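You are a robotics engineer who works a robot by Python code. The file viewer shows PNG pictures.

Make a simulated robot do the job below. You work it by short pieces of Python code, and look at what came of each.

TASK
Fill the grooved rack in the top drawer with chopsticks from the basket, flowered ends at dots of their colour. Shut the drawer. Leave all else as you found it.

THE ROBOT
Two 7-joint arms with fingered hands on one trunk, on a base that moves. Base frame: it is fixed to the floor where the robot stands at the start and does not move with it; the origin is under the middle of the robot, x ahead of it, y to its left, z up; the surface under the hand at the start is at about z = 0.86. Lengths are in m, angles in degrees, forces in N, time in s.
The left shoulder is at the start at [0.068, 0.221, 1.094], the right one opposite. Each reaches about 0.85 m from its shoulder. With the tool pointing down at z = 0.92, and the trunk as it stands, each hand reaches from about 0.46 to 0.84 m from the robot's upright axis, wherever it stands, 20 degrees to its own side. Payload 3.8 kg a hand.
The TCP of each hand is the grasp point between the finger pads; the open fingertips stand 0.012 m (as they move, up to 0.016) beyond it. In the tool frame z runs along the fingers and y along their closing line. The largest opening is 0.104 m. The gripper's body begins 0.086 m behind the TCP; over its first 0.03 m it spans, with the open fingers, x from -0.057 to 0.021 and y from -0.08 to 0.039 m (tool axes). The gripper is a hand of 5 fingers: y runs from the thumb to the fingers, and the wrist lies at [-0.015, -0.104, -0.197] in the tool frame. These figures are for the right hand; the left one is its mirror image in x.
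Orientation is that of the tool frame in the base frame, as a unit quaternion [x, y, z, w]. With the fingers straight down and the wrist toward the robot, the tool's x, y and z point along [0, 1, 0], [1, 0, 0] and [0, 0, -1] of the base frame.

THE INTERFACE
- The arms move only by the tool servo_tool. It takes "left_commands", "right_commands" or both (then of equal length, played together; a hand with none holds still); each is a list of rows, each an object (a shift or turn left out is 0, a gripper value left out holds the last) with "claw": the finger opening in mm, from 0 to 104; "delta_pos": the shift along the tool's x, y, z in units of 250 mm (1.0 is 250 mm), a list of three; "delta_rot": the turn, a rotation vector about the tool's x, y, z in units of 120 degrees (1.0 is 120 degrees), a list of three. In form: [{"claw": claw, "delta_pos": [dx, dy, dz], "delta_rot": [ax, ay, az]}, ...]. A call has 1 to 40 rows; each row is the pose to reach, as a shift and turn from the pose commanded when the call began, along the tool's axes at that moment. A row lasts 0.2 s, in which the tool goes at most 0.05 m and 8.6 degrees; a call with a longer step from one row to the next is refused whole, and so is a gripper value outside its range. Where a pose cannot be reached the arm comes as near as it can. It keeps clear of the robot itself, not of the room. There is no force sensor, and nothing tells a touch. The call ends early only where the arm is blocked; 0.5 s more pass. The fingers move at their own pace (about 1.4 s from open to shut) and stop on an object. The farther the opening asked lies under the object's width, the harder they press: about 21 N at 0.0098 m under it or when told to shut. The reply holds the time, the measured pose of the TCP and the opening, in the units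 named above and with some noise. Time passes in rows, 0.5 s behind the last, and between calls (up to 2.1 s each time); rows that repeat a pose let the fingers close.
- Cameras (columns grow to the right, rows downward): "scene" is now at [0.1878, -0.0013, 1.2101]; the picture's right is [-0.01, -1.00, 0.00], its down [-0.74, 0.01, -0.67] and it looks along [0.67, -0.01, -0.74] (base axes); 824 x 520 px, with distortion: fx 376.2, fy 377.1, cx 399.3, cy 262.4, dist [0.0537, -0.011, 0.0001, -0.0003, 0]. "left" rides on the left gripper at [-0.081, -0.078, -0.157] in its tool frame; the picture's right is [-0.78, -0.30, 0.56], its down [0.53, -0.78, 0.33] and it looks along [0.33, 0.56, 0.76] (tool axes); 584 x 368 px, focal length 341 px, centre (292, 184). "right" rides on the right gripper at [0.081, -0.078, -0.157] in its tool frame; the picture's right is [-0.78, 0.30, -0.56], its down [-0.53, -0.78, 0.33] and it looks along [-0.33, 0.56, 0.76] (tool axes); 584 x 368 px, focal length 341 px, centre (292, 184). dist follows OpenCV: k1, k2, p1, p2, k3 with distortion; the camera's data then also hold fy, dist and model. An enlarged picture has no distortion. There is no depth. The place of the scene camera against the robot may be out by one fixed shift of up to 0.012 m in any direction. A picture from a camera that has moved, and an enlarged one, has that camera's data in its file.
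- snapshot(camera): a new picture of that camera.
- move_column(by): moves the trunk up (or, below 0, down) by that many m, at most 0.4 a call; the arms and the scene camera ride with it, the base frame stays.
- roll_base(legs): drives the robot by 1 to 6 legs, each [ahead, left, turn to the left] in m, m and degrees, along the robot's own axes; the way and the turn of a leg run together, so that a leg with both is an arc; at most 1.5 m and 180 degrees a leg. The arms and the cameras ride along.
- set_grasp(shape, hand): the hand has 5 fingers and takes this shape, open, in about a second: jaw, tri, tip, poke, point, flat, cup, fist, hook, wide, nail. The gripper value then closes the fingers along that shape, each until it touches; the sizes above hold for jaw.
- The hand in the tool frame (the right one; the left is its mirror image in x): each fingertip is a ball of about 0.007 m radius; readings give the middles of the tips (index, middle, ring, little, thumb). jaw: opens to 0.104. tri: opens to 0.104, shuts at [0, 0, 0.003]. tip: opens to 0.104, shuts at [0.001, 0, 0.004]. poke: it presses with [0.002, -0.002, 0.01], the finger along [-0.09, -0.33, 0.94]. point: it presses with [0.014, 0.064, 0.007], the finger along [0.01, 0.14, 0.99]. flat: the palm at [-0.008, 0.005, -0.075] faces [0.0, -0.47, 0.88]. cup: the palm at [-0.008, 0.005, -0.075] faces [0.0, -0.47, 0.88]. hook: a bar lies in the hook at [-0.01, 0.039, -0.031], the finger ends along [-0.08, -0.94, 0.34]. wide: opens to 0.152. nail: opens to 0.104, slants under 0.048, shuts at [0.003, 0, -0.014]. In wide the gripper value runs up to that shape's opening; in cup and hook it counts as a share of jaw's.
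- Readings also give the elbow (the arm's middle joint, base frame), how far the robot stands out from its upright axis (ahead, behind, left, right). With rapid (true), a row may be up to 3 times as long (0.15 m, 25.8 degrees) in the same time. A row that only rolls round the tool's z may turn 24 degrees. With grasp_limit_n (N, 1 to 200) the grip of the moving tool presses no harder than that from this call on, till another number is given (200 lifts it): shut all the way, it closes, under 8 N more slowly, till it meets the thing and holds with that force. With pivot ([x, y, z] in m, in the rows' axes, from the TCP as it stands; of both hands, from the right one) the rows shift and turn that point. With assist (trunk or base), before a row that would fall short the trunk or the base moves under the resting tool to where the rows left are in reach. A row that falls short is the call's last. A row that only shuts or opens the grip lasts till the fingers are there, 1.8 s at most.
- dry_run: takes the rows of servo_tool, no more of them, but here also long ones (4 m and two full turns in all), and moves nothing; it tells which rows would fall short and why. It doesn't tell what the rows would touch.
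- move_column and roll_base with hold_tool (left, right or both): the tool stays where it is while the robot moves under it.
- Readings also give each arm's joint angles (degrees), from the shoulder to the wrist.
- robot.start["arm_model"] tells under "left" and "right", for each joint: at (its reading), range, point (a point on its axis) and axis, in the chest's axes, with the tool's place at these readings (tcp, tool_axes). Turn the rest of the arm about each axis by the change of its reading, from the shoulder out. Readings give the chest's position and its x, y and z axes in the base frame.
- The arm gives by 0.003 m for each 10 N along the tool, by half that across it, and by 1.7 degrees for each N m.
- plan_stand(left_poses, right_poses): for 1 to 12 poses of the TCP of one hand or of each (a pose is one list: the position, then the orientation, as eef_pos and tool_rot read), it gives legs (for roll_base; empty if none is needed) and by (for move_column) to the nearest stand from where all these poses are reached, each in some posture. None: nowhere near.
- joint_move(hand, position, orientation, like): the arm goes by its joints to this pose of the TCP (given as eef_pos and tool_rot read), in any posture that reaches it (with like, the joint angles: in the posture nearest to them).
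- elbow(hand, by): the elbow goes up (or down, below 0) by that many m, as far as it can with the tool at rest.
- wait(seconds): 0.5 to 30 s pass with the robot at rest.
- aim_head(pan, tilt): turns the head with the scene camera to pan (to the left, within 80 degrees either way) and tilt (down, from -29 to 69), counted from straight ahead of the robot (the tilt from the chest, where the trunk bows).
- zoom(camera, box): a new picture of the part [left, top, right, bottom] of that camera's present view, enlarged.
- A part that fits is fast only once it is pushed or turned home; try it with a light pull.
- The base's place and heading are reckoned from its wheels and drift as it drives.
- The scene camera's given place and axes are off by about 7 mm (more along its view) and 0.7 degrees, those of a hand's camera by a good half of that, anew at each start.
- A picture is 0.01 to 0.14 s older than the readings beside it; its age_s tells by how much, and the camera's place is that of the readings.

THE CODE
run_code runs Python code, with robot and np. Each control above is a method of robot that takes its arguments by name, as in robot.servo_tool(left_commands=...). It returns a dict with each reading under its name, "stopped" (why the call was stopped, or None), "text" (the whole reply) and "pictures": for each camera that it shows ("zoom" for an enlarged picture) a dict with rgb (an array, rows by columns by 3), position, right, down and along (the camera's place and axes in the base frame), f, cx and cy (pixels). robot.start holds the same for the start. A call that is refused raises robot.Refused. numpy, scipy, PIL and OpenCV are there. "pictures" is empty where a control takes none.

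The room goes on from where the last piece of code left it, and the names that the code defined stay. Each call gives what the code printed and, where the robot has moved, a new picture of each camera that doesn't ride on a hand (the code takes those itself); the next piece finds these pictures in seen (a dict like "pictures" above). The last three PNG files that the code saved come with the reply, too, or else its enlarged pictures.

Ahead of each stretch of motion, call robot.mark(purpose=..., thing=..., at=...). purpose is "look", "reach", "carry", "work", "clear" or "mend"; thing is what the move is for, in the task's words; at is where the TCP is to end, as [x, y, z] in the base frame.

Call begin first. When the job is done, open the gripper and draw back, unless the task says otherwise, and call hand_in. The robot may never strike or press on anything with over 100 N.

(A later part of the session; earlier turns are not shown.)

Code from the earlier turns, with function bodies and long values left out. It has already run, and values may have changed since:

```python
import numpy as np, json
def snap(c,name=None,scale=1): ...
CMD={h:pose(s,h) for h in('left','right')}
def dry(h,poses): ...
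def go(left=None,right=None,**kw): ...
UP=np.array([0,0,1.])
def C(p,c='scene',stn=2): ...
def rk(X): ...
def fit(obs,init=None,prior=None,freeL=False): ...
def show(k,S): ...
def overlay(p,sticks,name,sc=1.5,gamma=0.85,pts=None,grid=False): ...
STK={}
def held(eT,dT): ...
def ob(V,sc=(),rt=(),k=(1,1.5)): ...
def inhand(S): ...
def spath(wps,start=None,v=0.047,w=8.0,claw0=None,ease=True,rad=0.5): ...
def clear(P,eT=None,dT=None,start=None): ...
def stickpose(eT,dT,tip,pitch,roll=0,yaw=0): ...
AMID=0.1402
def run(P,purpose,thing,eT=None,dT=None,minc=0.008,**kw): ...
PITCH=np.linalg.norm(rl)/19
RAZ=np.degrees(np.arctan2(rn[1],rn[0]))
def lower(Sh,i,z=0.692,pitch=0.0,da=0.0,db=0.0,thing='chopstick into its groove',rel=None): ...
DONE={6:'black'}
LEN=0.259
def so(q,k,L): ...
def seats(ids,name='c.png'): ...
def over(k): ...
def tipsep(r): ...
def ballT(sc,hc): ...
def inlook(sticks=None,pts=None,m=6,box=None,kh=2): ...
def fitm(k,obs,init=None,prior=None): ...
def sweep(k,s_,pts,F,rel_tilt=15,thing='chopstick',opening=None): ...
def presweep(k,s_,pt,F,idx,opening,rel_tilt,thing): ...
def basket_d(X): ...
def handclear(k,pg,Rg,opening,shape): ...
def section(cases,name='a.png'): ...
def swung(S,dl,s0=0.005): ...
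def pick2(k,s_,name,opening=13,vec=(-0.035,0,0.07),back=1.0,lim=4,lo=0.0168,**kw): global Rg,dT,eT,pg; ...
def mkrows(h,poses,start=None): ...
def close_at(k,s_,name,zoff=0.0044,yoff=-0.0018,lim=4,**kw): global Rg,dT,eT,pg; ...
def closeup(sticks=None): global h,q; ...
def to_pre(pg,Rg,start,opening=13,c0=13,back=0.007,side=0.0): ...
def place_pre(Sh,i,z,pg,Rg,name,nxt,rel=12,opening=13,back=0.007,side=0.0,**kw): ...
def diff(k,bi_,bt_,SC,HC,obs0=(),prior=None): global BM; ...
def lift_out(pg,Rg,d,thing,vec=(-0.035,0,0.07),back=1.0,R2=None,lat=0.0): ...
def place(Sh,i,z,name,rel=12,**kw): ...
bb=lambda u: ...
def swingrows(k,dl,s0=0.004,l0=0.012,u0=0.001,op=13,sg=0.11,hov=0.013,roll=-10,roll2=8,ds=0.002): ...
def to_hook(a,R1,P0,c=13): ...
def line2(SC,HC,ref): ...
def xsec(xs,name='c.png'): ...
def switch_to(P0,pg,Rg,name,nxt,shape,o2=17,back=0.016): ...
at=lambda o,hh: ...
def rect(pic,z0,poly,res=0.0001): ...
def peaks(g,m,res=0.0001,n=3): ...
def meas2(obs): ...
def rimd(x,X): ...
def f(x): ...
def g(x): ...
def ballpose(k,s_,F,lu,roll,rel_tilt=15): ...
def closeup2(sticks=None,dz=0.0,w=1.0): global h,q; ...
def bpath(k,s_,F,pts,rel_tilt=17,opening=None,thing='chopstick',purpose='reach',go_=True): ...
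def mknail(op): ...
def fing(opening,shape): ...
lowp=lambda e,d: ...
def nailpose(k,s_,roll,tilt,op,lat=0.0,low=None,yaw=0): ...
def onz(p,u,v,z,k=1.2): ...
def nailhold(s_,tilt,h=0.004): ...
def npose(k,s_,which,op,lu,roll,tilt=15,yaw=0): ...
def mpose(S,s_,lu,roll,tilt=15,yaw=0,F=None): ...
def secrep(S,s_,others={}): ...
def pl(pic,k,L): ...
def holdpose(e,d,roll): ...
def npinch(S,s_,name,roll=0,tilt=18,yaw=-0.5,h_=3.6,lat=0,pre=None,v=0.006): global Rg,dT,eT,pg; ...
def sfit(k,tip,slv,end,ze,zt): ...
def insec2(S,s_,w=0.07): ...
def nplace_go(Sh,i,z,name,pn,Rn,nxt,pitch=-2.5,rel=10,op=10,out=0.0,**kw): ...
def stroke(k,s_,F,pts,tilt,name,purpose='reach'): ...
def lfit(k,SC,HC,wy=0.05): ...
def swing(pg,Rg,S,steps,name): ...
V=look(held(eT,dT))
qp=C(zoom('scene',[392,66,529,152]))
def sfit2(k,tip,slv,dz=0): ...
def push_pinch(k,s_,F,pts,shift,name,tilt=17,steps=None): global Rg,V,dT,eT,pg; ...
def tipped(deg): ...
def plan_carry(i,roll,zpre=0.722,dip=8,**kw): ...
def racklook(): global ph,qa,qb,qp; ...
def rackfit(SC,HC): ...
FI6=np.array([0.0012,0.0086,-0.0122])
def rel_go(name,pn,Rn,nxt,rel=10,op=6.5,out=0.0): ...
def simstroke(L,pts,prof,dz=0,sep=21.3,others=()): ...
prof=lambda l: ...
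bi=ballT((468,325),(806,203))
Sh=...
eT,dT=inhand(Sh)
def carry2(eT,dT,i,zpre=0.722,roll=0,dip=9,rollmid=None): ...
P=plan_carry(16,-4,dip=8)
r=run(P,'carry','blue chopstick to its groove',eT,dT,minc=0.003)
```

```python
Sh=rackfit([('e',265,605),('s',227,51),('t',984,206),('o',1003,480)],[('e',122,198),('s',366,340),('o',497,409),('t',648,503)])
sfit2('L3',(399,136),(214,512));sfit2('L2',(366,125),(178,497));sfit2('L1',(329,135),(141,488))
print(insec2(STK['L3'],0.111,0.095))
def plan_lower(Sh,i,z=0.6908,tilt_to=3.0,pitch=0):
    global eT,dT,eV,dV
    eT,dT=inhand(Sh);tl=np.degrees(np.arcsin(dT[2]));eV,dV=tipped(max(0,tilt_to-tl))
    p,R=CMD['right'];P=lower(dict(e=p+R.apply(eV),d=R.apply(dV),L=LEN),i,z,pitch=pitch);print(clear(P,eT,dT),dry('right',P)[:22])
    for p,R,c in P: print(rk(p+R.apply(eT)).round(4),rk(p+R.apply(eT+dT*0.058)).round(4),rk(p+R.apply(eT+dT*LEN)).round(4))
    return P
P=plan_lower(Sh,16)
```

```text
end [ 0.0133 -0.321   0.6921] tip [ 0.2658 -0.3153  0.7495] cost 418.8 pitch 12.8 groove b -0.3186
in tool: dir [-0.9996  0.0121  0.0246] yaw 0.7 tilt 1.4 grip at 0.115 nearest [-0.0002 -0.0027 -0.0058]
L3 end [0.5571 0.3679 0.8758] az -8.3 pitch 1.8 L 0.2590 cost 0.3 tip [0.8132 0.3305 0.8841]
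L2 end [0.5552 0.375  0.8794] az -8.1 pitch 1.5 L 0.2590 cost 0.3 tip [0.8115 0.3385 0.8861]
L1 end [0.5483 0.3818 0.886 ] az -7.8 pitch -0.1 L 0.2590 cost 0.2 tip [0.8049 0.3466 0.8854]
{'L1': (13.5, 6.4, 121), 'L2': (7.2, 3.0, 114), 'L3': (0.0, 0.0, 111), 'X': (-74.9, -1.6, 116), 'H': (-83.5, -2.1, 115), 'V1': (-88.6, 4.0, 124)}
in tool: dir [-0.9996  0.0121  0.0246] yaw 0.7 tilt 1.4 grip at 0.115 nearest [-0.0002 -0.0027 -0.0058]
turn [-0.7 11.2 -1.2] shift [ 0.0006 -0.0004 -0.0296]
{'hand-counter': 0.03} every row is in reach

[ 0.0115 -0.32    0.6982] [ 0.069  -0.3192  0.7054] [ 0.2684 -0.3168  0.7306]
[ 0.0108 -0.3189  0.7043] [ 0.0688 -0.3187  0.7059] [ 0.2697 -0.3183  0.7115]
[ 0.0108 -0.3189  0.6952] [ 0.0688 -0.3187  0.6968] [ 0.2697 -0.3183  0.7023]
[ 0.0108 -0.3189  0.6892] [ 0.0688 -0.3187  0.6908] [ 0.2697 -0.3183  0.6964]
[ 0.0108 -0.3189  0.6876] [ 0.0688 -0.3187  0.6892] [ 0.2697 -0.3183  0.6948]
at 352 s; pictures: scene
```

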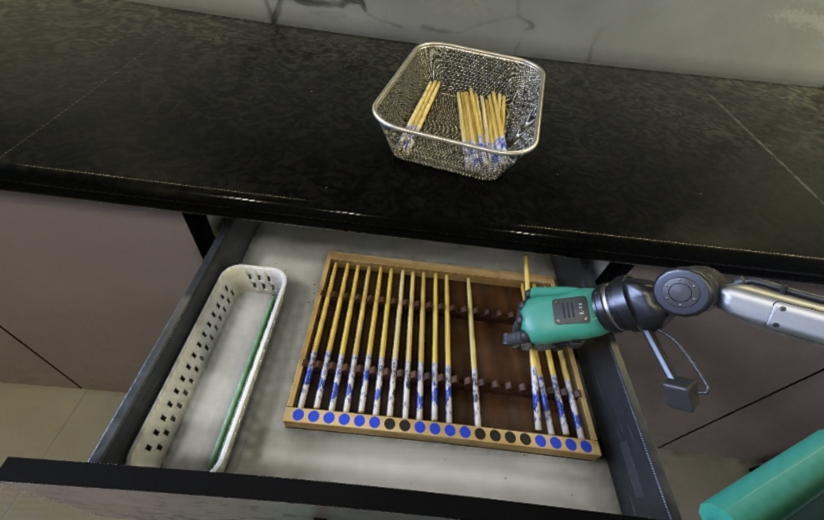

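```python
Sh=rackfit([('e',265,605),('s',227,51),('t',984,206),('o',1003,480)],[('e',122,198),('s',366,340),('o',497,409)])
P=plan_lower(Sh,16,tilt_to=4)
pn,Rn=mpose(STK['L3'],0.111,(2.5,17),16,tilt=17,F=FI6,yaw=0)
print(pn,dry('right',[(pn,Rn,None)])[:22],handclear('L3',pn,Rn,6.5,'nail'),handclear('L3',*mpose(STK['L3'],0.111,(2,9),16,tilt=17,F=FI6),6.5,'nail'))
```

```text
end [ 0.0153 -0.3213  0.6869] tip [ 0.2616 -0.3149  0.7668] cost 4.5 pitch 18.0 groove b -0.3186
in tool: dir [-0.9978  0.0083 -0.0658] yaw 0.5 tilt -3.8 grip at 0.1137 nearest [ 0.0007 -0.003  -0.0105]
in tool: dir [-0.9978  0.0083 -0.0658] yaw 0.5 tilt -3.8 grip at 0.1137 nearest [ 0.0007 -0.003  -0.0105]
turn [-0.7 10.2 -0.9] shift [ 0.0008 -0.0004 -0.0341]
{'hand-counter': 0.033} every row is in reach

[ 0.0129 -0.3205  0.6909] [ 0.0694 -0.3195  0.7038] [ 0.2653 -0.316   0.7485]
[ 0.0113 -0.3197  0.695 ] [ 0.0688 -0.3192  0.7028] [ 0.268  -0.3172  0.7299]
[ 0.0113 -0.3197  0.6842] [ 0.0688 -0.3192  0.6921] [ 0.268  -0.3172  0.7192]
[ 0.0113 -0.3197  0.6773] [ 0.0688 -0.3192  0.6851] [ 0.268  -0.3172  0.7122]
[ 0.0113 -0.3197  0.6754] [ 0.0688 -0.3192  0.6832] [ 0.268  -0.3172  0.7103]
[0.671  0.3486 0.8832] every row is in reach
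 {'basket': '0(4)'} {'L1': '-2.2', 'L2': '-1.2', 'basket': '-2(4)'}
at 352 s; pictures: scene
```

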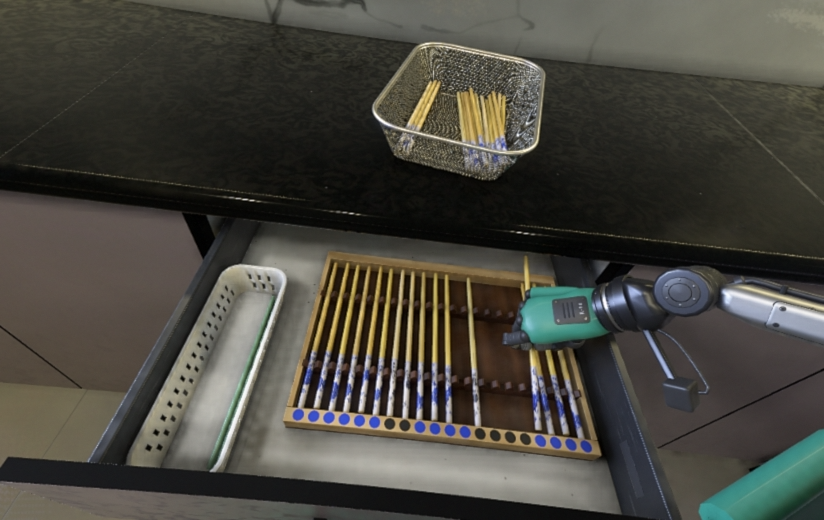

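```python
sfit2('X',(558,221),(611,624));sfit2('H',(591,229),(651,633));sfit2('V1',(617,224),(687,631))
STK['Q']=fit(so(qp,1.4,[('t',661,193),('s',744,585)]),STK['Q'],prior=lambda e,d:[(e[2]-0.887)/0.001,((e+d*LEN)[2]-0.8855)/0.002]);show('Q',STK['Q'])
print(insec2(STK['X'],0.111,0.095))
for ro in(-25,-32,-38):
  for tl in(17,24):
    pn,Rn=mpose(STK['X'],0.111,(-7,15),ro,tilt=tl,F=FI6,yaw=0)
    print(ro,tl,dry('right',[(CMD['right'][0]+[-0.03,0,0.3],Rn,None),(pn+UP*0.1,Rn,None),(pn,Rn,None)])[:120].replace('\n','|'),handclear('X',pn,Rn,6.5,'nail'))
```

```text
X end [0.5378 0.2672 0.8775] az 5.3 pitch 0.1 L 0.2590 cost 0.0 tip [0.7957 0.2913 0.8781]
H end [0.5381 0.2593 0.878 ] az 5.3 pitch -0.2 L 0.2590 cost 0.3 tip [0.796  0.2834 0.8771]
V1 end [0.5299 0.2534 0.8845] az 5.5 pitch -0.4 L 0.2590 cost 0.2 tip [0.7877 0.2784 0.8828]
Q end [0.5444 0.2422 0.887 ] az 5.9 pitch -0.4 L 0.2590 cost 0.0 tip [0.802  0.2689 0.8853]
{'L1': (92.2, 8.0, 92), 'L2': (85.8, 3.9, 86), 'L3': (78.5, 0.8, 85), 'X': (0.0, 0.0, 111), 'H': (-7.8, -0.2, 111), 'V1': (-12.6, 5.9, 120), 'H2': (-20.4, 0.8, 115), 'Q': (-24.4, 8.6, 107), 'V2': (-28.1, 1.1, 118), 'V3': (-35.3, 1.7, 116), 'V4': (-40.4, 1.3, 118), 'V5': (-48.4, 2.9, 125), 'Y': (-50.8, 2.7, 113), 'R': (-55.7, 8.1, 115), 'Z': (-60.5, 3.0, 118), 'S': (-64.7, 9.5, 113)}
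-25 17 every row is in reach|right fingertips at the last pose, as now bent (base frame): [[0.646, 0.27, 0.893], [0.645, 0.279, {'V1': '1.0', 'basket': '33(10)'}
-25 24 right hand would fall short: row 1 (row 1: joint 4 at its end (1 is at the shoulder); short by 0.107 m and 9.0 degrees;  {'V1': '1.2', 'basket': '32(10)'}
-32 17 every row is in reach|right fingertips at the last pose, as now bent (base frame): [[0.646, 0.27, 0.893], [0.644, 0.285, {'V1': '0.8', 'basket': '37(10)'}
-32 24 right hand would fall short: row 1 (row 1: joint 4 at its end (1 is at the shoulder); short by 0.128 m and 13.0 degrees; {'V1': '1.0', 'basket': '37(10)'}
-38 17 every row is in reach|right fingertips at the last pose, as now bent (base frame): [[0.646, 0.27, 0.893], [0.644, 0.289, {'V1': '0.8', 'basket': '41(10)'}
-38 24 right hand would fall short: row 1 (row 1: joint 4 at its end (1 is at the shoulder); short by 0.137 m and 16.0 degrees; {'V1': '1.0', 'basket': '41(10)'}
at 352 s; pictures: scene
```

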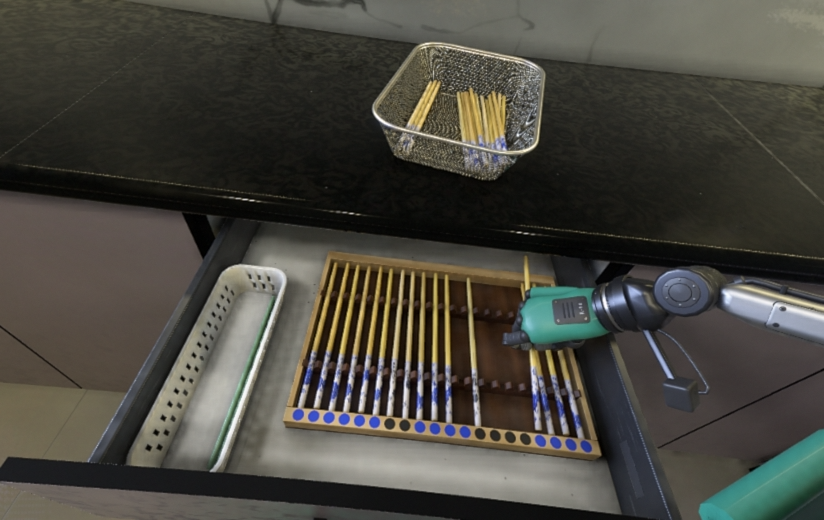

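```python
pn,Rn=mpose(STK['X'],0.111,(-3,20),-28,tilt=17,F=FI6,yaw=0)
robot.mark(purpose='carry',thing='blue chopstick into its groove',at=[float(v) for v in P[-1][0]])
p,R,_=P[-1];r=go(right=P+[(p,R,0),(p,R,10)])
P0=[(p+UP*0.007,R,10),(p+UP*0.022,R,10)]
r=run(P0+to_pre(pn,Rn,P0[-1][:2],6.5,10,0.0,0.0),'reach','black chopstick in the basket',minc=0.003)
closeup2({k:STK[k] for k in['X','V1']},dz=0.008,w=1.3);seats([16,17])
```

```text
right at [0.3559 0.1343 0.68  ] err [ 0.0004 -0.0019 -0.    ] rot err [-0.17 -0.1  -0.08] gap 0.0115 q [102.4, 100.3, -128.4, 113.4, 109.2, -34.4, -72.1] elbow [0.1642, -0.1365, 1.0745]
t 354.6 stopped None
20 rows {'hand-counter': 0.026} every row is in reach
right at [0.6543 0.2613 0.8915] err [-0.0002 -0.0008 -0.0003] rot err [ 0.17  0.05 -0.12] gap 0.0064 q [103.0, 45.5, -89.4, 51.6, 91.3, -74.8, -67.7] elbow [0.3334, 0.0852, 1.0996]
t 359.0 stopped None
at 359 s; pictures: scene, a.png, b.png, c.png
```

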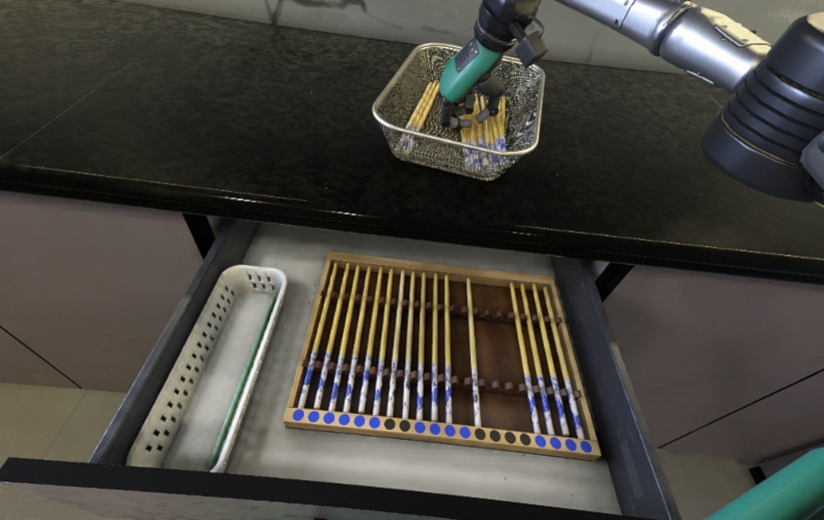

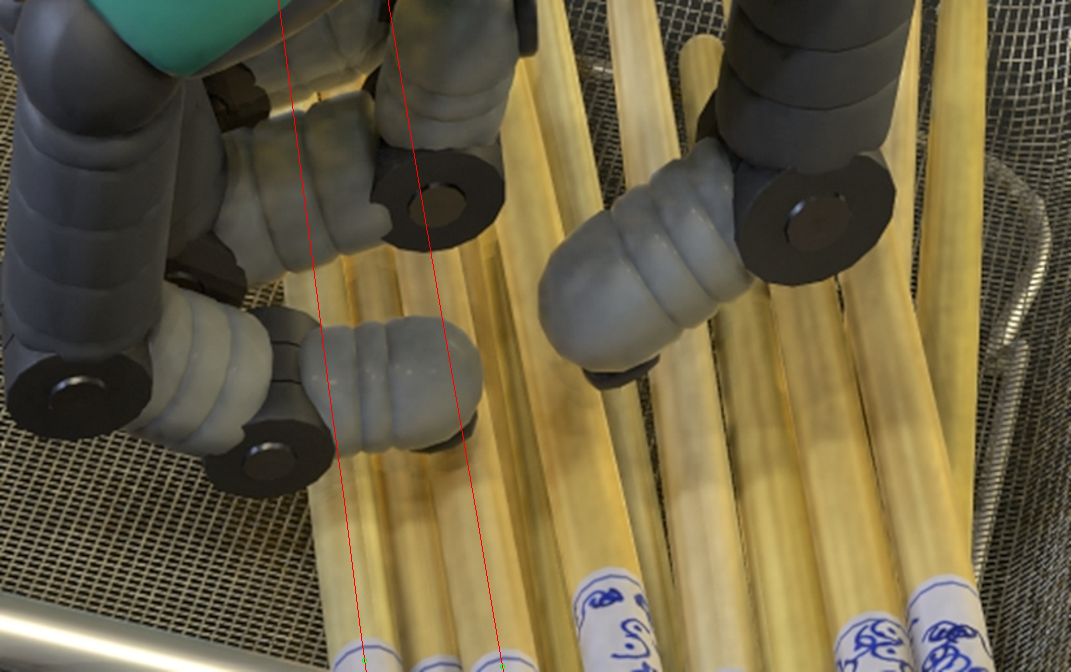

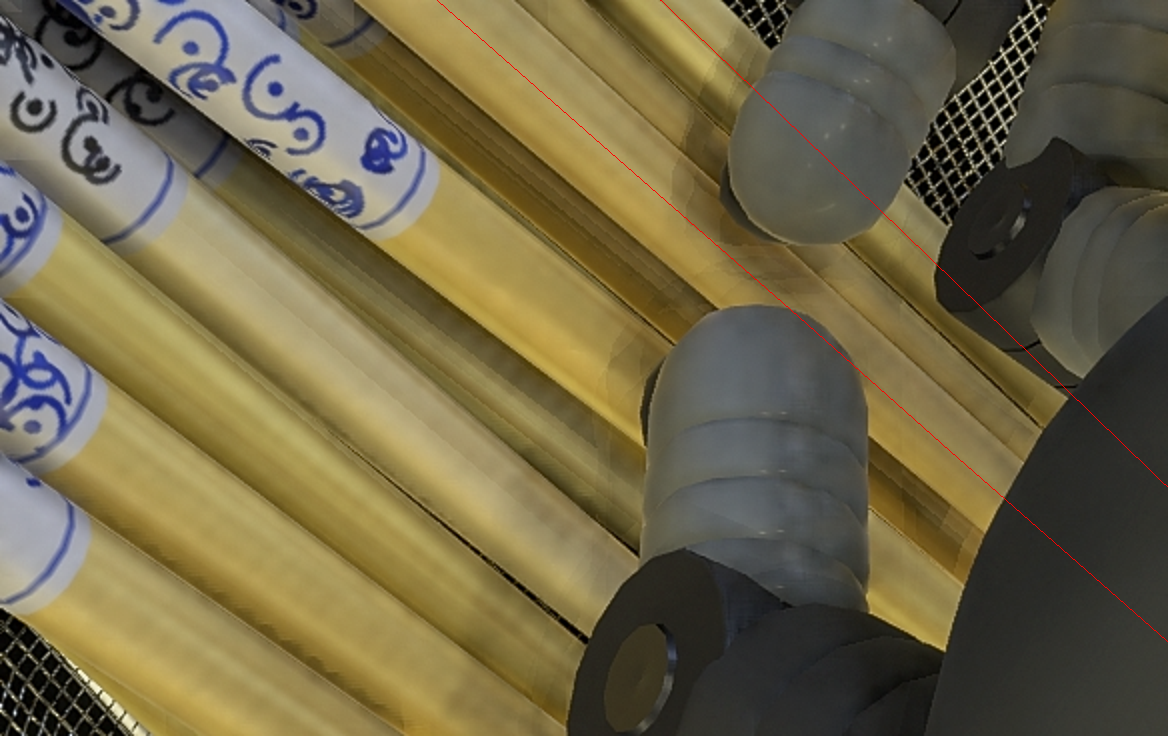

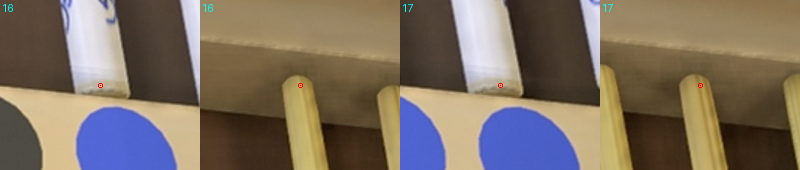

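```python
DONE[16]='blue'
bi=ballT((420,382),(820,155));bt=ballT((608,302),(757,415));BM=(bi+bt)/2
lfit('X',[(317,275),(351,540),(367,652,'s')],[(655,3),(745,88),(900,238),(1045,400)])
lfit('V1',[(432,270),(478,520),(504,664,'s')],[(428,3),(660,198),(990,490)])
secrep(STK['X'],0.111,{k:STK[k] for k in['L3','H','V1','Q']})
```

```text
[0.6495 0.2741 0.8961] [0.0006, 0.0006] tool [ 0.0008  0.009  -0.0103]
[0.6534 0.256  0.906 ] [0.0004, 0.0004] tool [-0.0013 -0.012  -0.0098]
X end [0.5395 0.2681 0.8772] az 4.7 pitch -0.2 L 0.2590 cost 2.1 tip [0.7976 0.2892 0.8766]
V1 end [0.531  0.2527 0.884 ] az 5.8 pitch -0.4 L 0.2590 cost 0.2 tip [0.7887 0.2787 0.882 ]
{'idx': (-2.9, 19.1, 110), 'th': (-21.4, 29.1, 112), 'L3': (78.4, 1.6, 111), 'H': (-7.3, 0.6, 111), 'V1': (-12.4, 6.1, 111), 'Q': (-23.9, 9.4, 111)}
at 359 s; pictures: none, as the robot has not moved
```

```python
pts=[(-3.5,14.5,-28,None,-2),(-3.8,11.6,-28,None,-2),(-2.5,11.0,-27,None,-2),(2,10.0,-24,None,-1),(7,9.3,-23,None,0.5),(12,8.7,-22,None,2),(16,8.8,-19,None,2.5),(20,8.8,-15,None,2.5)]
r=stroke('X',0.111,bi,pts,17,'black chopstick in the basket')
closeup2({k:STK[k] for k in['X','V1']},dz=0.008,w=1.3)
```

```text
right at [0.6568 0.2871 0.8777] err [ 0.0011  0.0006 -0.0011] rot err [-0.23 -0.08  0.03] gap 0.0064 q [99.1, 47.4, -85.5, 51.1, 100.6, -68.0, -70.4] elbow [0.329, 0.0721, 1.0873]
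t 361.1 stopped None
sep 0.0221 [0.0033, 0.0113, -0.0126] [0.0022, -0.0107, -0.0149]
at 361 s; pictures: scene, a.png, b.png
```

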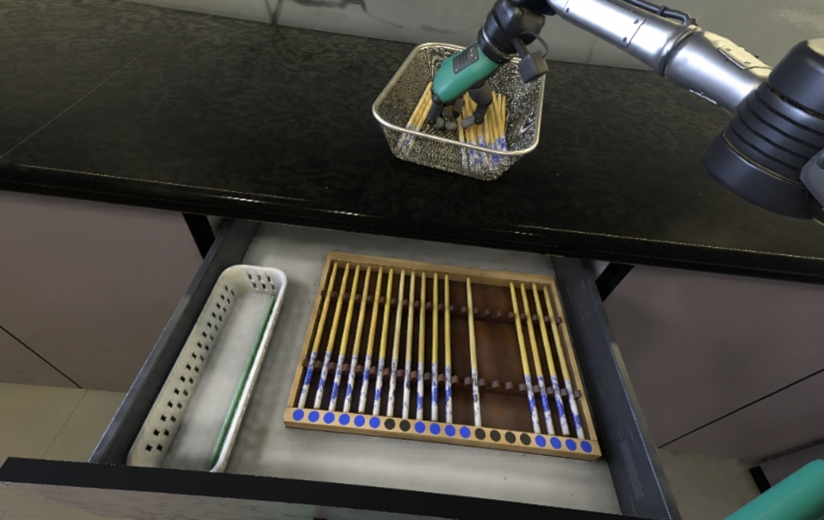

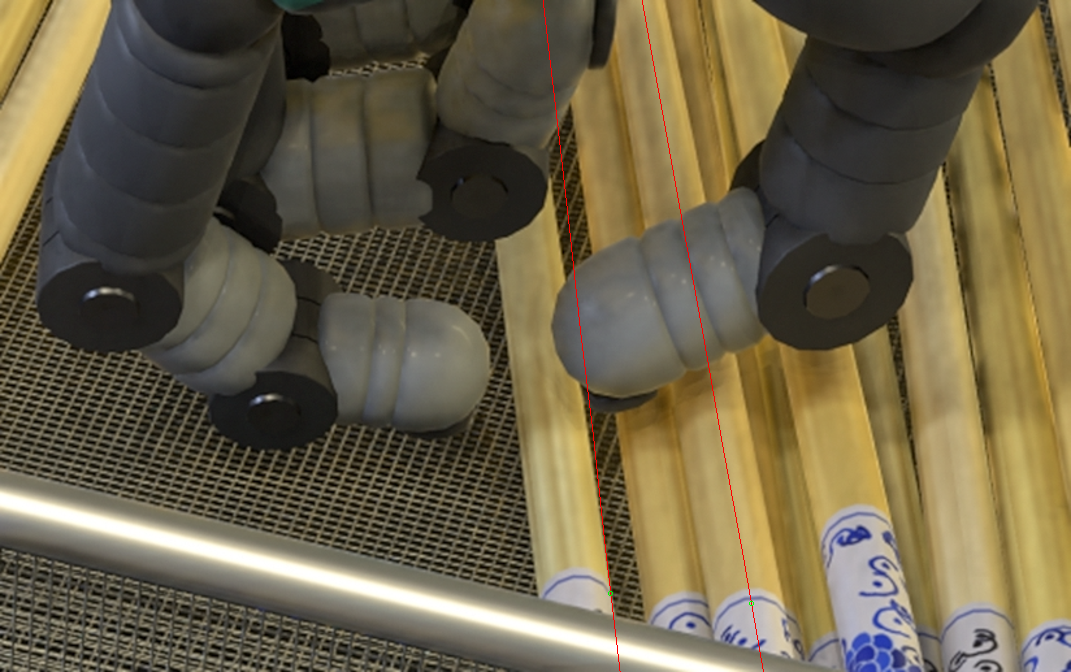

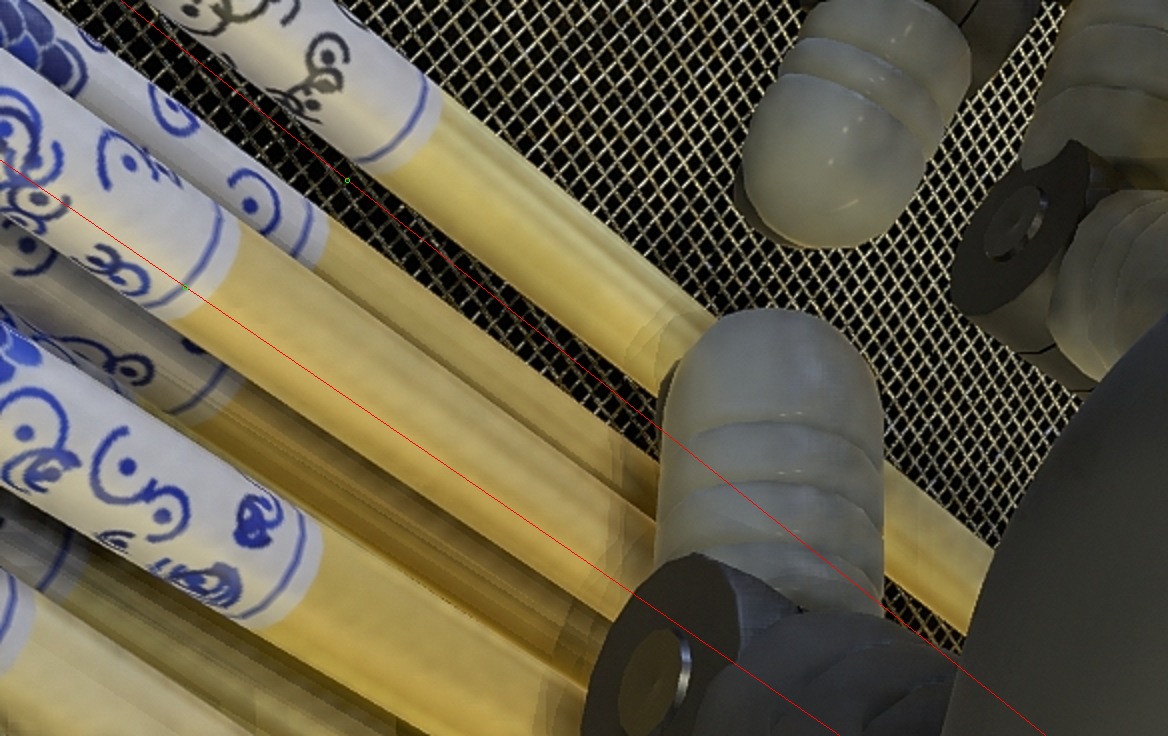

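```python
bi=ballT((428,366),(835,158));bt=ballT((622,325),(772,418));BM=(bi+bt)/2
lfit('X',[(528,255),(555,440),(575,583,'s')],[(245,5),(403,132,'s'),(660,333),(940,555)])
secrep(STK['X'],0.111,{k:STK[k] for k in['L3','H','V1','Q']})
pts=[(-3.6,11.3,-14,None,0),(-2.6,9.0,-13,None,0),(1.5,8.6,-11,None,1),(5.5,8.6,-9,None,2.3),(9.5,8.8,-8,None,3.5),(10.5,11.5,-8,None,3.8),(8,14,-9,None,3.3),(2,14,-11,None,2.5),(-1.5,13,-12,None,2)]
r=stroke('X',0.111,bt,pts,17,'black chopstick in the basket')
closeup2({k:STK[k] for k in['X','V1']},dz=0.008,w=1.3)
```

```text
[0.6511 0.2987 0.8865] [0.0015, 0.0015] tool [ 0.0003  0.0102 -0.0113]
[0.6544 0.2787 0.8926] [0.0014, 0.0014] tool [-0.0015 -0.0109 -0.0115]
X end [0.5389 0.271  0.8794] az 5.8 pitch -0.1 L 0.2590 cost 0.5 tip [0.7966 0.2972 0.8788]
{'idx': (16.3, 7.4, 114), 'th': (-4.0, 13.5, 116), 'L3': (73.7, -0.6, 111), 'H': (-12.5, -1.5, 111), 'V1': (-17.5, 3.9, 111), 'Q': (-29.0, 7.2, 111)}
right at [0.6535 0.2893 0.879 ] err [ 0.0009 -0.0001  0.0003] rot err [ 0.07 -0.22  0.24] gap 0.0069 q [97.6, 49.2, -83.1, 52.8, 102.5, -67.2, -72.3] elbow [0.3291, 0.0639, 1.0846]
t 363.3 stopped None
sep 0.0239 [0.0033, 0.0113, -0.0126] [0.0021, -0.0124, -0.0151]
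at 363 s; pictures: scene, a.png, b.png
```

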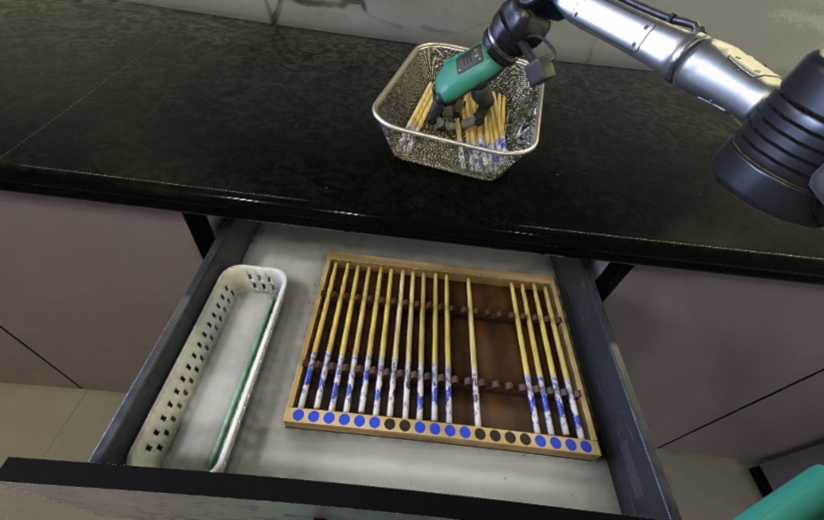

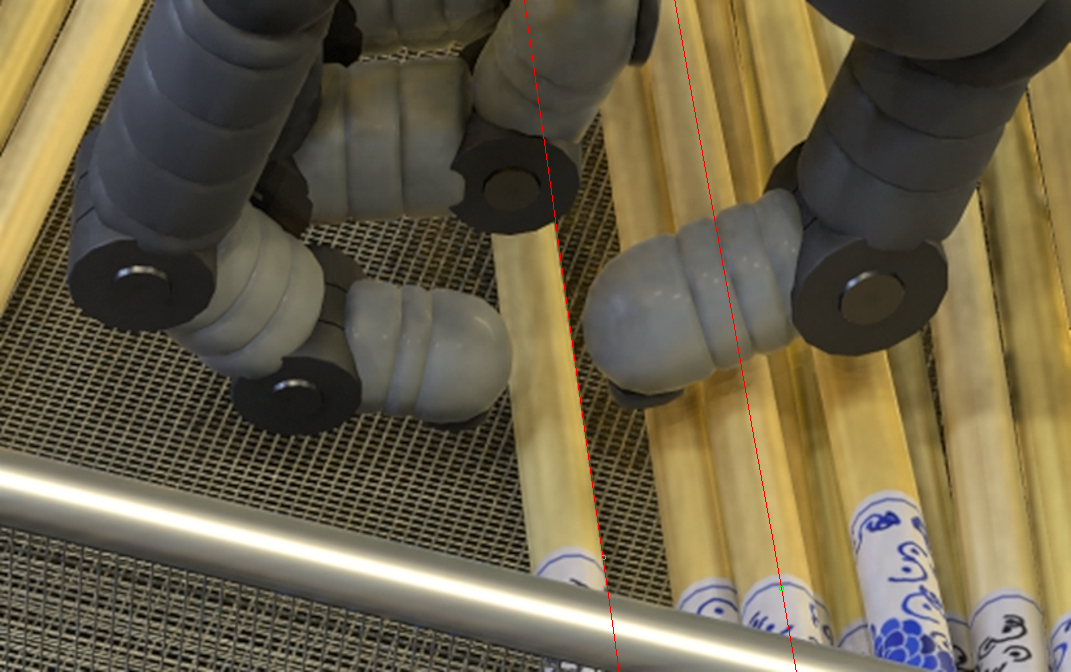

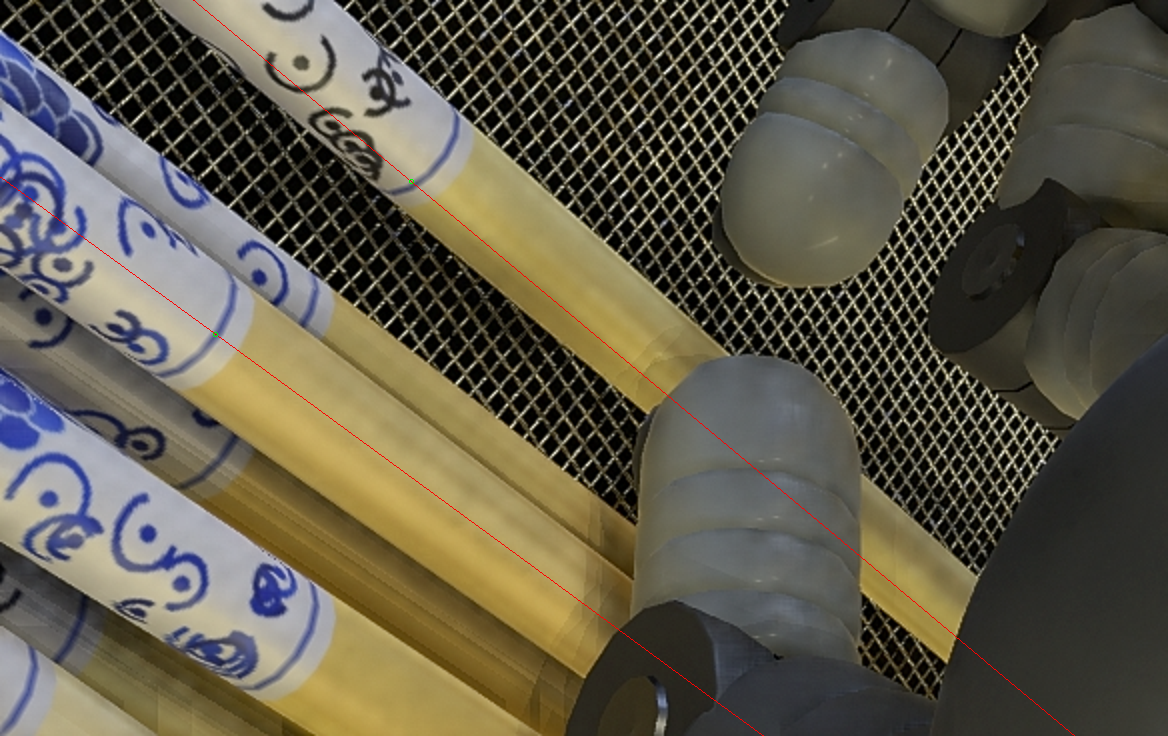

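```python
bi=ballT((450,355),(812,198));bt=ballT((653,322),(748,465));BM=(bi+bt)/2
lfit('X',[(526,245),(552,430),(570,562,'s')],[(240,5),(433,165,'s'),(660,358),(925,573)])
lfit('V1',[(695,150),(748,440),(775,590,'s')],[(30,178),(210,335,'s'),(560,592)])
secrep(STK['X'],0.111,{k:STK[k] for k in['L3','H','V1','Q']})
```

```text
[0.6493 0.2991 0.8863] [0.0009, 0.0009] tool [-0.0007  0.0082 -0.0098]
[0.6532 0.278  0.8915] [0.0008, 0.0008] tool [-0.0025 -0.0139 -0.0099]
X end [0.5409 0.2734 0.8769] az 6.2 pitch -0.1 L 0.2590 cost 0.3 tip [0.7984 0.3012 0.8765]
V1 end [0.5315 0.2536 0.8832] az 5.5 pitch -0.7 L 0.2590 cost 1.3 tip [0.7893 0.2784 0.8802]
{'idx': (13.9, 9.6, 111), 'th': (-7.5, 14.8, 112), 'L3': (70.3, 1.9, 111), 'H': (-15.4, 0.8, 111), 'V1': (-20.1, 5.0, 111), 'Q': (-31.9, 9.6, 111)}
at 363 s; pictures: none, as the robot has not moved
```

```python
pts=[(-6.8,11.3,-13,None,-2),(-6,9.2,-12,None,-2),(-3,7.7,-10,None,-1),(1,6.5,-8,None,0),(5,5.6,-6,None,1),(8,5.2,-5,None,2)]
r=stroke('X',0.111,bt,pts,17,'black chopstick in the basket')
closeup2({k:STK[k] for k in['X','V1','L3']},dz=0.008,w=1.3)
```

```text
right at [0.6513 0.3064 0.8697] err [-0.0002 -0.     -0.0008] rot err [-0.15  0.26  0.25] gap 0.0069 q [93.9, 49.2, -79.3, 51.6, 107.5, -64.4, -75.4] elbow [0.3255, 0.0649, 1.0707]
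t 364.9 stopped None
sep 0.0239 [0.0033, 0.0113, -0.0126] [0.0021, -0.0124, -0.0151]
at 365 s; pictures: scene, a.png, b.png
```

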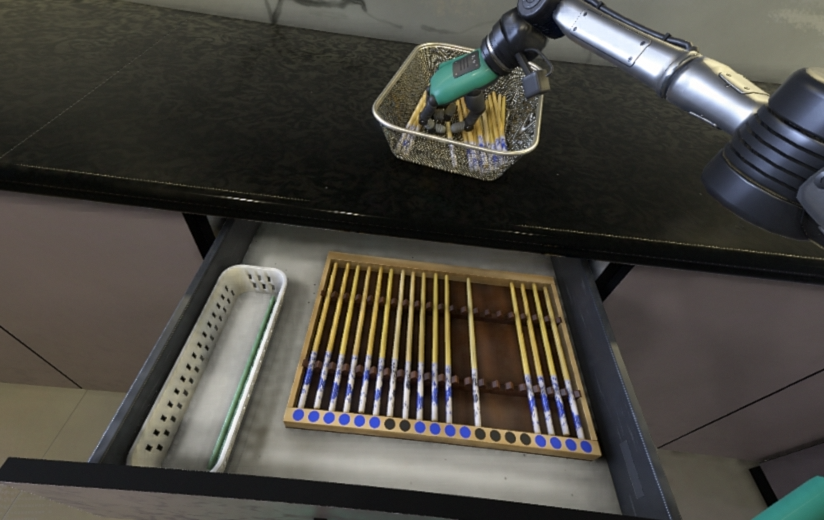

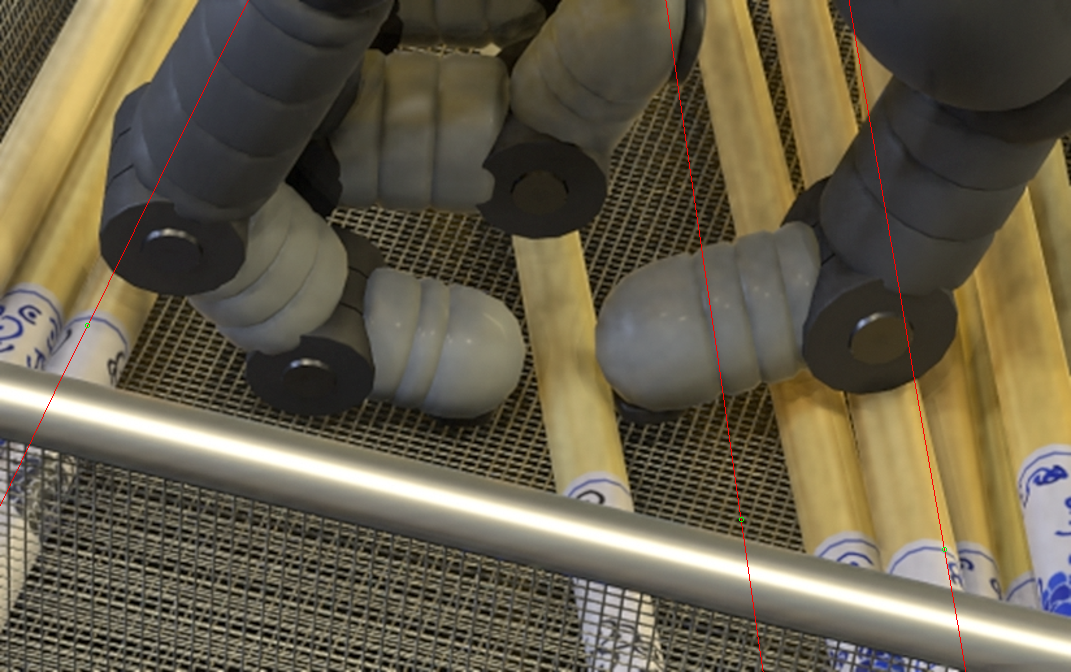

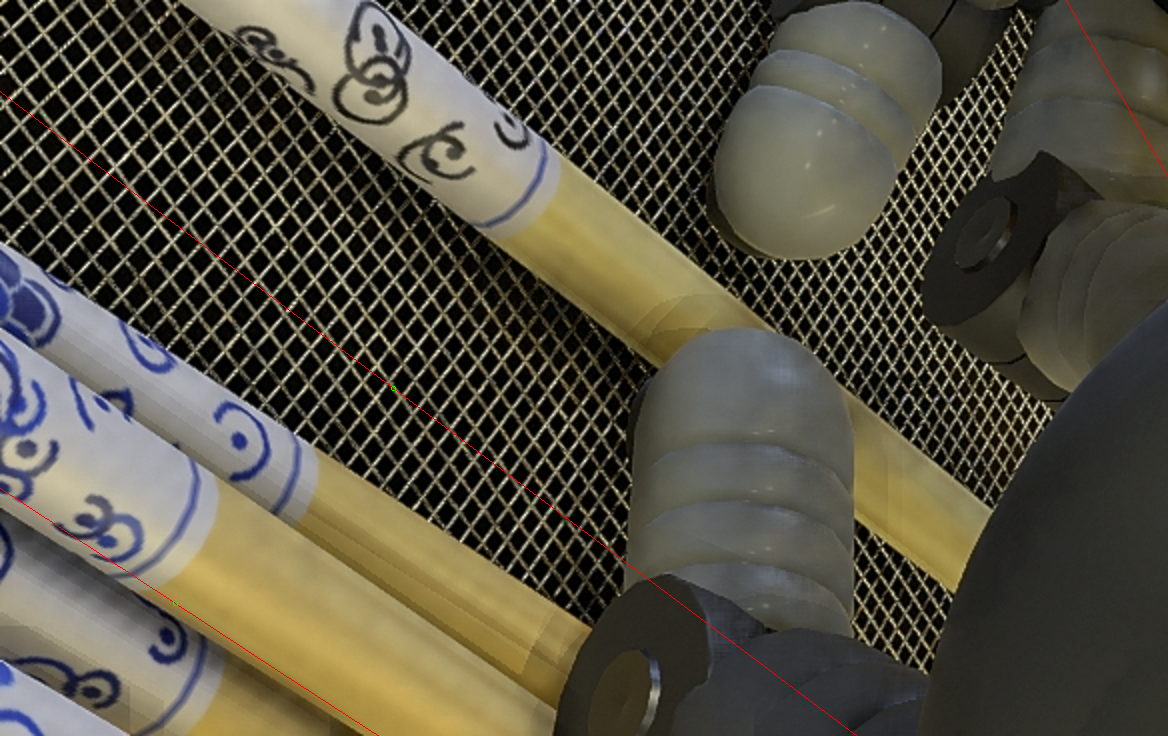

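```python
bi=ballT((462,351),(805,170));bt=ballT((665,340),(742,438));BM=(bi+bt)/2
lfit('X',[(547,245),(575,385),(596,486,'s')],[(262,5),(520,200,'s'),(680,325),(925,510)],wy=0.1)
lfit('V1',[(812,100),(885,410),(920,553,'s')],[(30,425),(175,535,'s'),(400,690)])
lfit('H',[(738,100),(818,430),(846,546,'s')],[(292,490,'s'),(520,640)])
secrep(STK['X'],0.111,{k:STK[k] for k in['L3','H','V1','Q']});inhand(STK['X'])
```

```text
[0.6437 0.3152 0.8818] [0.0008, 0.0008] tool [ 0.0031  0.0086 -0.0135]
[0.647  0.2937 0.885 ] [0.0009, 0.0009] tool [ 0.0018 -0.0133 -0.0145]
X end [0.5417 0.2853 0.8777] az 8.9 pitch -0.1 L 0.2590 cost 0.3 tip [0.7975 0.3254 0.8773]
V1 end [0.5296 0.2541 0.8839] az 7.2 pitch -1.0 L 0.2590 cost 2.5 tip [0.7865 0.2864 0.8796]
H end [0.5367 0.2596 0.8794] az 8.3 pitch -0.3 L 0.2590 cost 1.0 tip [0.793  0.2971 0.8781]
{'idx': (13.8, 4.2, 105), 'th': (-8.0, 7.5, 105), 'L3': (53.5, 1.1, 111), 'H': (-25.8, 1.3, 111), 'V1': (-32.8, 4.2, 111), 'Q': (-49.0, 8.7, 111)}
in tool: dir [-0.9564  0.048   0.2881] yaw 2.9 tilt 16.7 grip at 0.1118 nearest [-0.0021 -0.0044 -0.0063]
at 365 s; pictures: none, as the robot has not moved
```

```python
r=push_pinch('X',0.111,bt,[(-9,6.6,-5,-3),(-8.5,5.2,-5,0,1)],2.3,'black chopstick in the basket',steps=[(0,0,4,-1.5,-1),(0,-1,9,-4,-2),(2,-2,16,-6,-2.5),(5,-2,26,-6,-3),(10,-2,44,-6,-3.5),(17,-2,63,-6,-4),(22,-2,78,-6,-4.5)])
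```

```text
right at [0.656  0.307  0.8673] err [-0.0008  0.0001 -0.001 ] rot err [-0.25 -0.2   0.11] gap 0.0035 q [96.7, 48.0, -84.1, 48.6, 112.1, -64.1, -79.6] elbow [0.3289, 0.0669, 1.0745]
t 367.0 stopped None
sep 0.0187 [0.004, 0.008, -0.0141] [0.0029, -0.0106, -0.0154]
right at [0.634  0.3014 0.9453] err [-0.0006  0.0003 -0.0007] rot err [-0.36  0.06 -0.15] gap 0.0031 q [104.4, 51.1, -83.0, 55.0, 107.8, -72.4, -64.1] elbow [0.3238, 0.055, 1.1045]
t 369.0 stopped None
sep 0.0187 [0.004, 0.008, -0.0141] [0.0029, -0.0106, -0.0154]
at 369 s; pictures: scene, a.png, b.png
```

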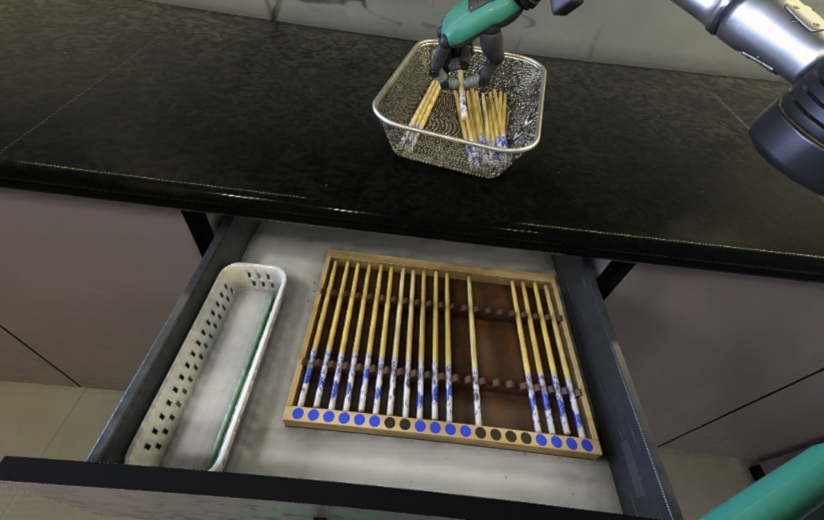

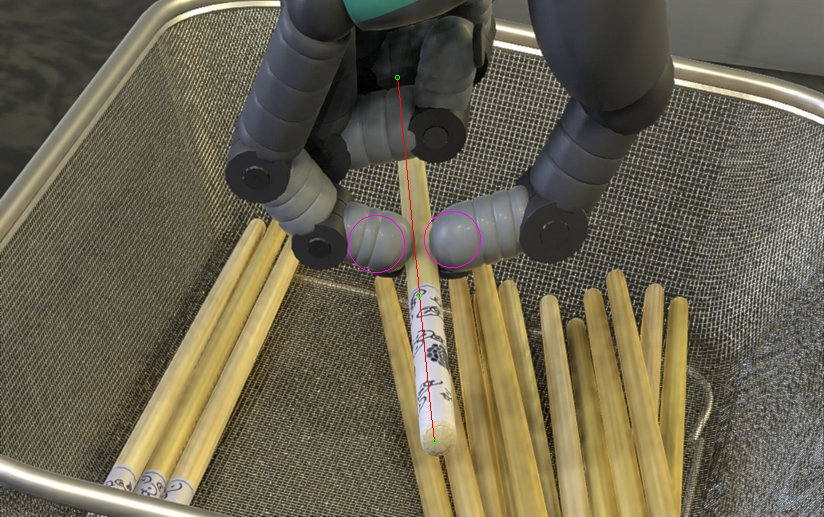

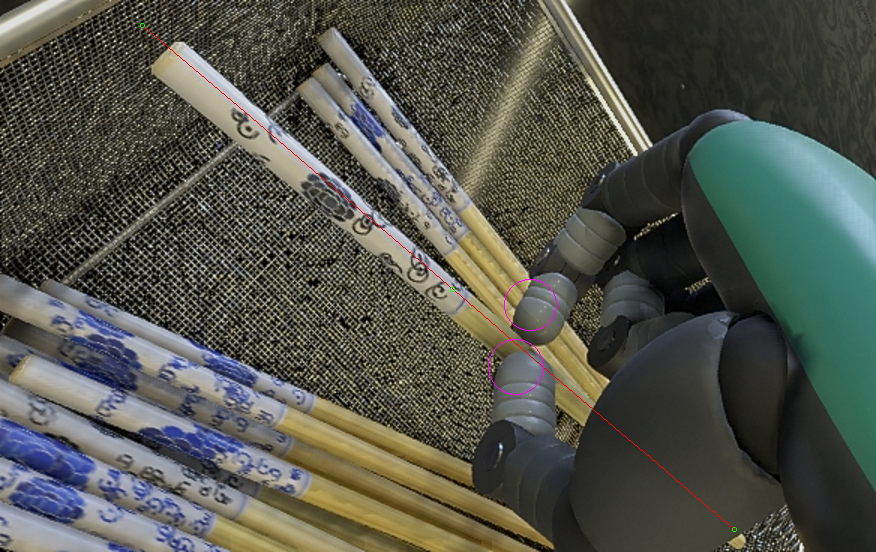

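```python
Sh=fit(ob(V,[('e',438,438),('s',425,290),('o',411,170)],[('e',166,56),('s',459,305),('o',580,405),('t',740,543)]),held(eT,dT));show('X',Sh);eT,dT=inhand(Sh)
print('ball mid s',(BM-eT)@dT)
GI=15;P=plan_carry(15,-3,dip=6)
for dg in(15,25): e_,d_=tipped(dg);print(dg,clear(P[1:],e_,d_,start=P[0][:2]),[round(float((p+R.apply(e_+d_*LEN))[2]),3) for p,R,c in P])
```

```text
X end [0.5236 0.2939 0.962 ] az 2.4 pitch -4.2 L 0.2590 cost 2.3 tip [0.7817 0.3047 0.9432]
in tool: dir [-0.9582  0.0077  0.2861] yaw 0.5 tilt 16.6 grip at 0.1121 nearest [-0.0022 -0.0032 -0.0073]
ball mid s 0.10572693626856888
17 {'stick-counter': 0.029, 'stick-rim': 0.019} every row is in reach

tilt 9 {'stick-counter': 0.022, 'stick-front': 0.038, 'stick-rim': 0.03}
tilt 25 {'stick-counter': 0.034, 'stick-rim': 0.021}
15 {'stick-counter': 0.034, 'stick-rim': 0.005} [0.926, 0.948, 0.953, 0.957, 0.956, 0.955, 0.953, 0.931, 0.892, 0.852, 0.806, 0.76, 0.731, 0.713, 0.697, 0.688, 0.683]
25 {'stick-counter': 0.035, 'stick-rim': -0.004} [0.902, 0.925, 0.929, 0.934, 0.934, 0.933, 0.932, 0.91, 0.872, 0.833, 0.787, 0.741, 0.71, 0.691, 0.674, 0.664, 0.659]
at 369 s; pictures: scene
```

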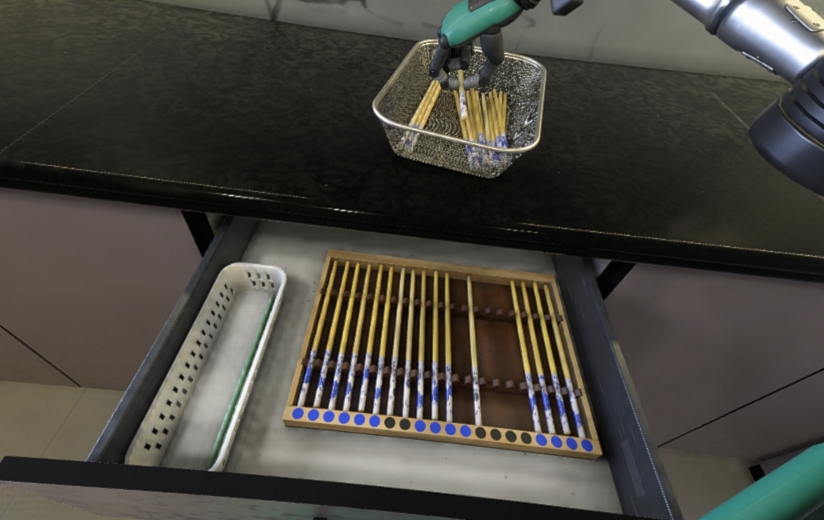

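```python
def carry2(eT,dT,i,zpre=0.722,roll=0,dip=9,rollmid=None,up=0.0):
    rollmid=roll if rollmid is None else rollmid
    p,R=CMD['right'];tl=np.degrees(np.arcsin(dT[2]));tp=rk(p+R.apply(eT+dT*LEN));b0=tp[1];bi=-i*PITCH
    d0=R.apply(dT);y0=np.degrees(np.arctan2(d0[1],d0[0]))-RAZ;p0=np.degrees(np.arcsin(d0[2]))
    sp_=lambda a,u,z,pt,ro=0:(*stickpose(eT,dT,(a,b0+(bi-b0)*u,z),pt,ro,y0*(1-min(1,u*1.15))),0)
    pt=-min(tl+dip,32)
    w=[sp_(tp[0]-0.045,0.06,max(0.985,tp[2]+0.012)+up*0.5,min(p0,0)*0.5-3),sp_(max(0.38,tp[0]-0.16),0.25,0.995+up,-9),sp_(0.25,0.5,0.988+up,pt*0.7,rollmid*0.5),sp_(0.176,0.85,0.89,pt,rollmid),sp_(0.176,1,0.775,pt,rollmid),sp_(AMID+LEN/2-0.016,1,zpre+0.010,-5,roll)+(0.04,),sp_(AMID+LEN/2,1,zpre,0,roll)+(0.02,)]
    return spath(w,claw0=0)
P=plan_carry(15,-3,dip=3,up=0.022,zpre=0.73)
k=[j for j,(p,R,c) in enumerate(P) if p[2]<0.885 and rk(p)[0]<0.15][0];print(k,len(P));STK.pop('X')
PA,PB=P[:k+1],P[k+1:]
r=run(PA,'carry','black chopstick to its groove',eT,dT,minc=0.003);print(tipsep(r))
ph=C(snap('right'),'right');overlay(ph,{'':held(eT,dT)},'b.png',1.5)
```

```text
18 {'stick-counter': 0.029, 'stick-rim': 0.019} every row is in reach

tilt 9 {'stick-counter': 0.022, 'stick-front': 0.031, 'stick-rim': 0.033}
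tilt 25 {'stick-counter': 0.035}
11 18
12 rows {'stick-counter': 0.029, 'stick-rim': 0.019} every row is in reach
right at [0.2627 0.1616 0.8838] err [-0.0005  0.0001 -0.0002] rot err [ 0.   -0.02  0.35] gap 0.0031 q [105.7, 122.5, -94.3, 142.2, 114.5, -68.9, -47.8] elbow [0.0657, -0.1634, 1.08]
t 371.9 stopped None
0.018677794302325957
at 372 s; pictures: scene, b.png
```

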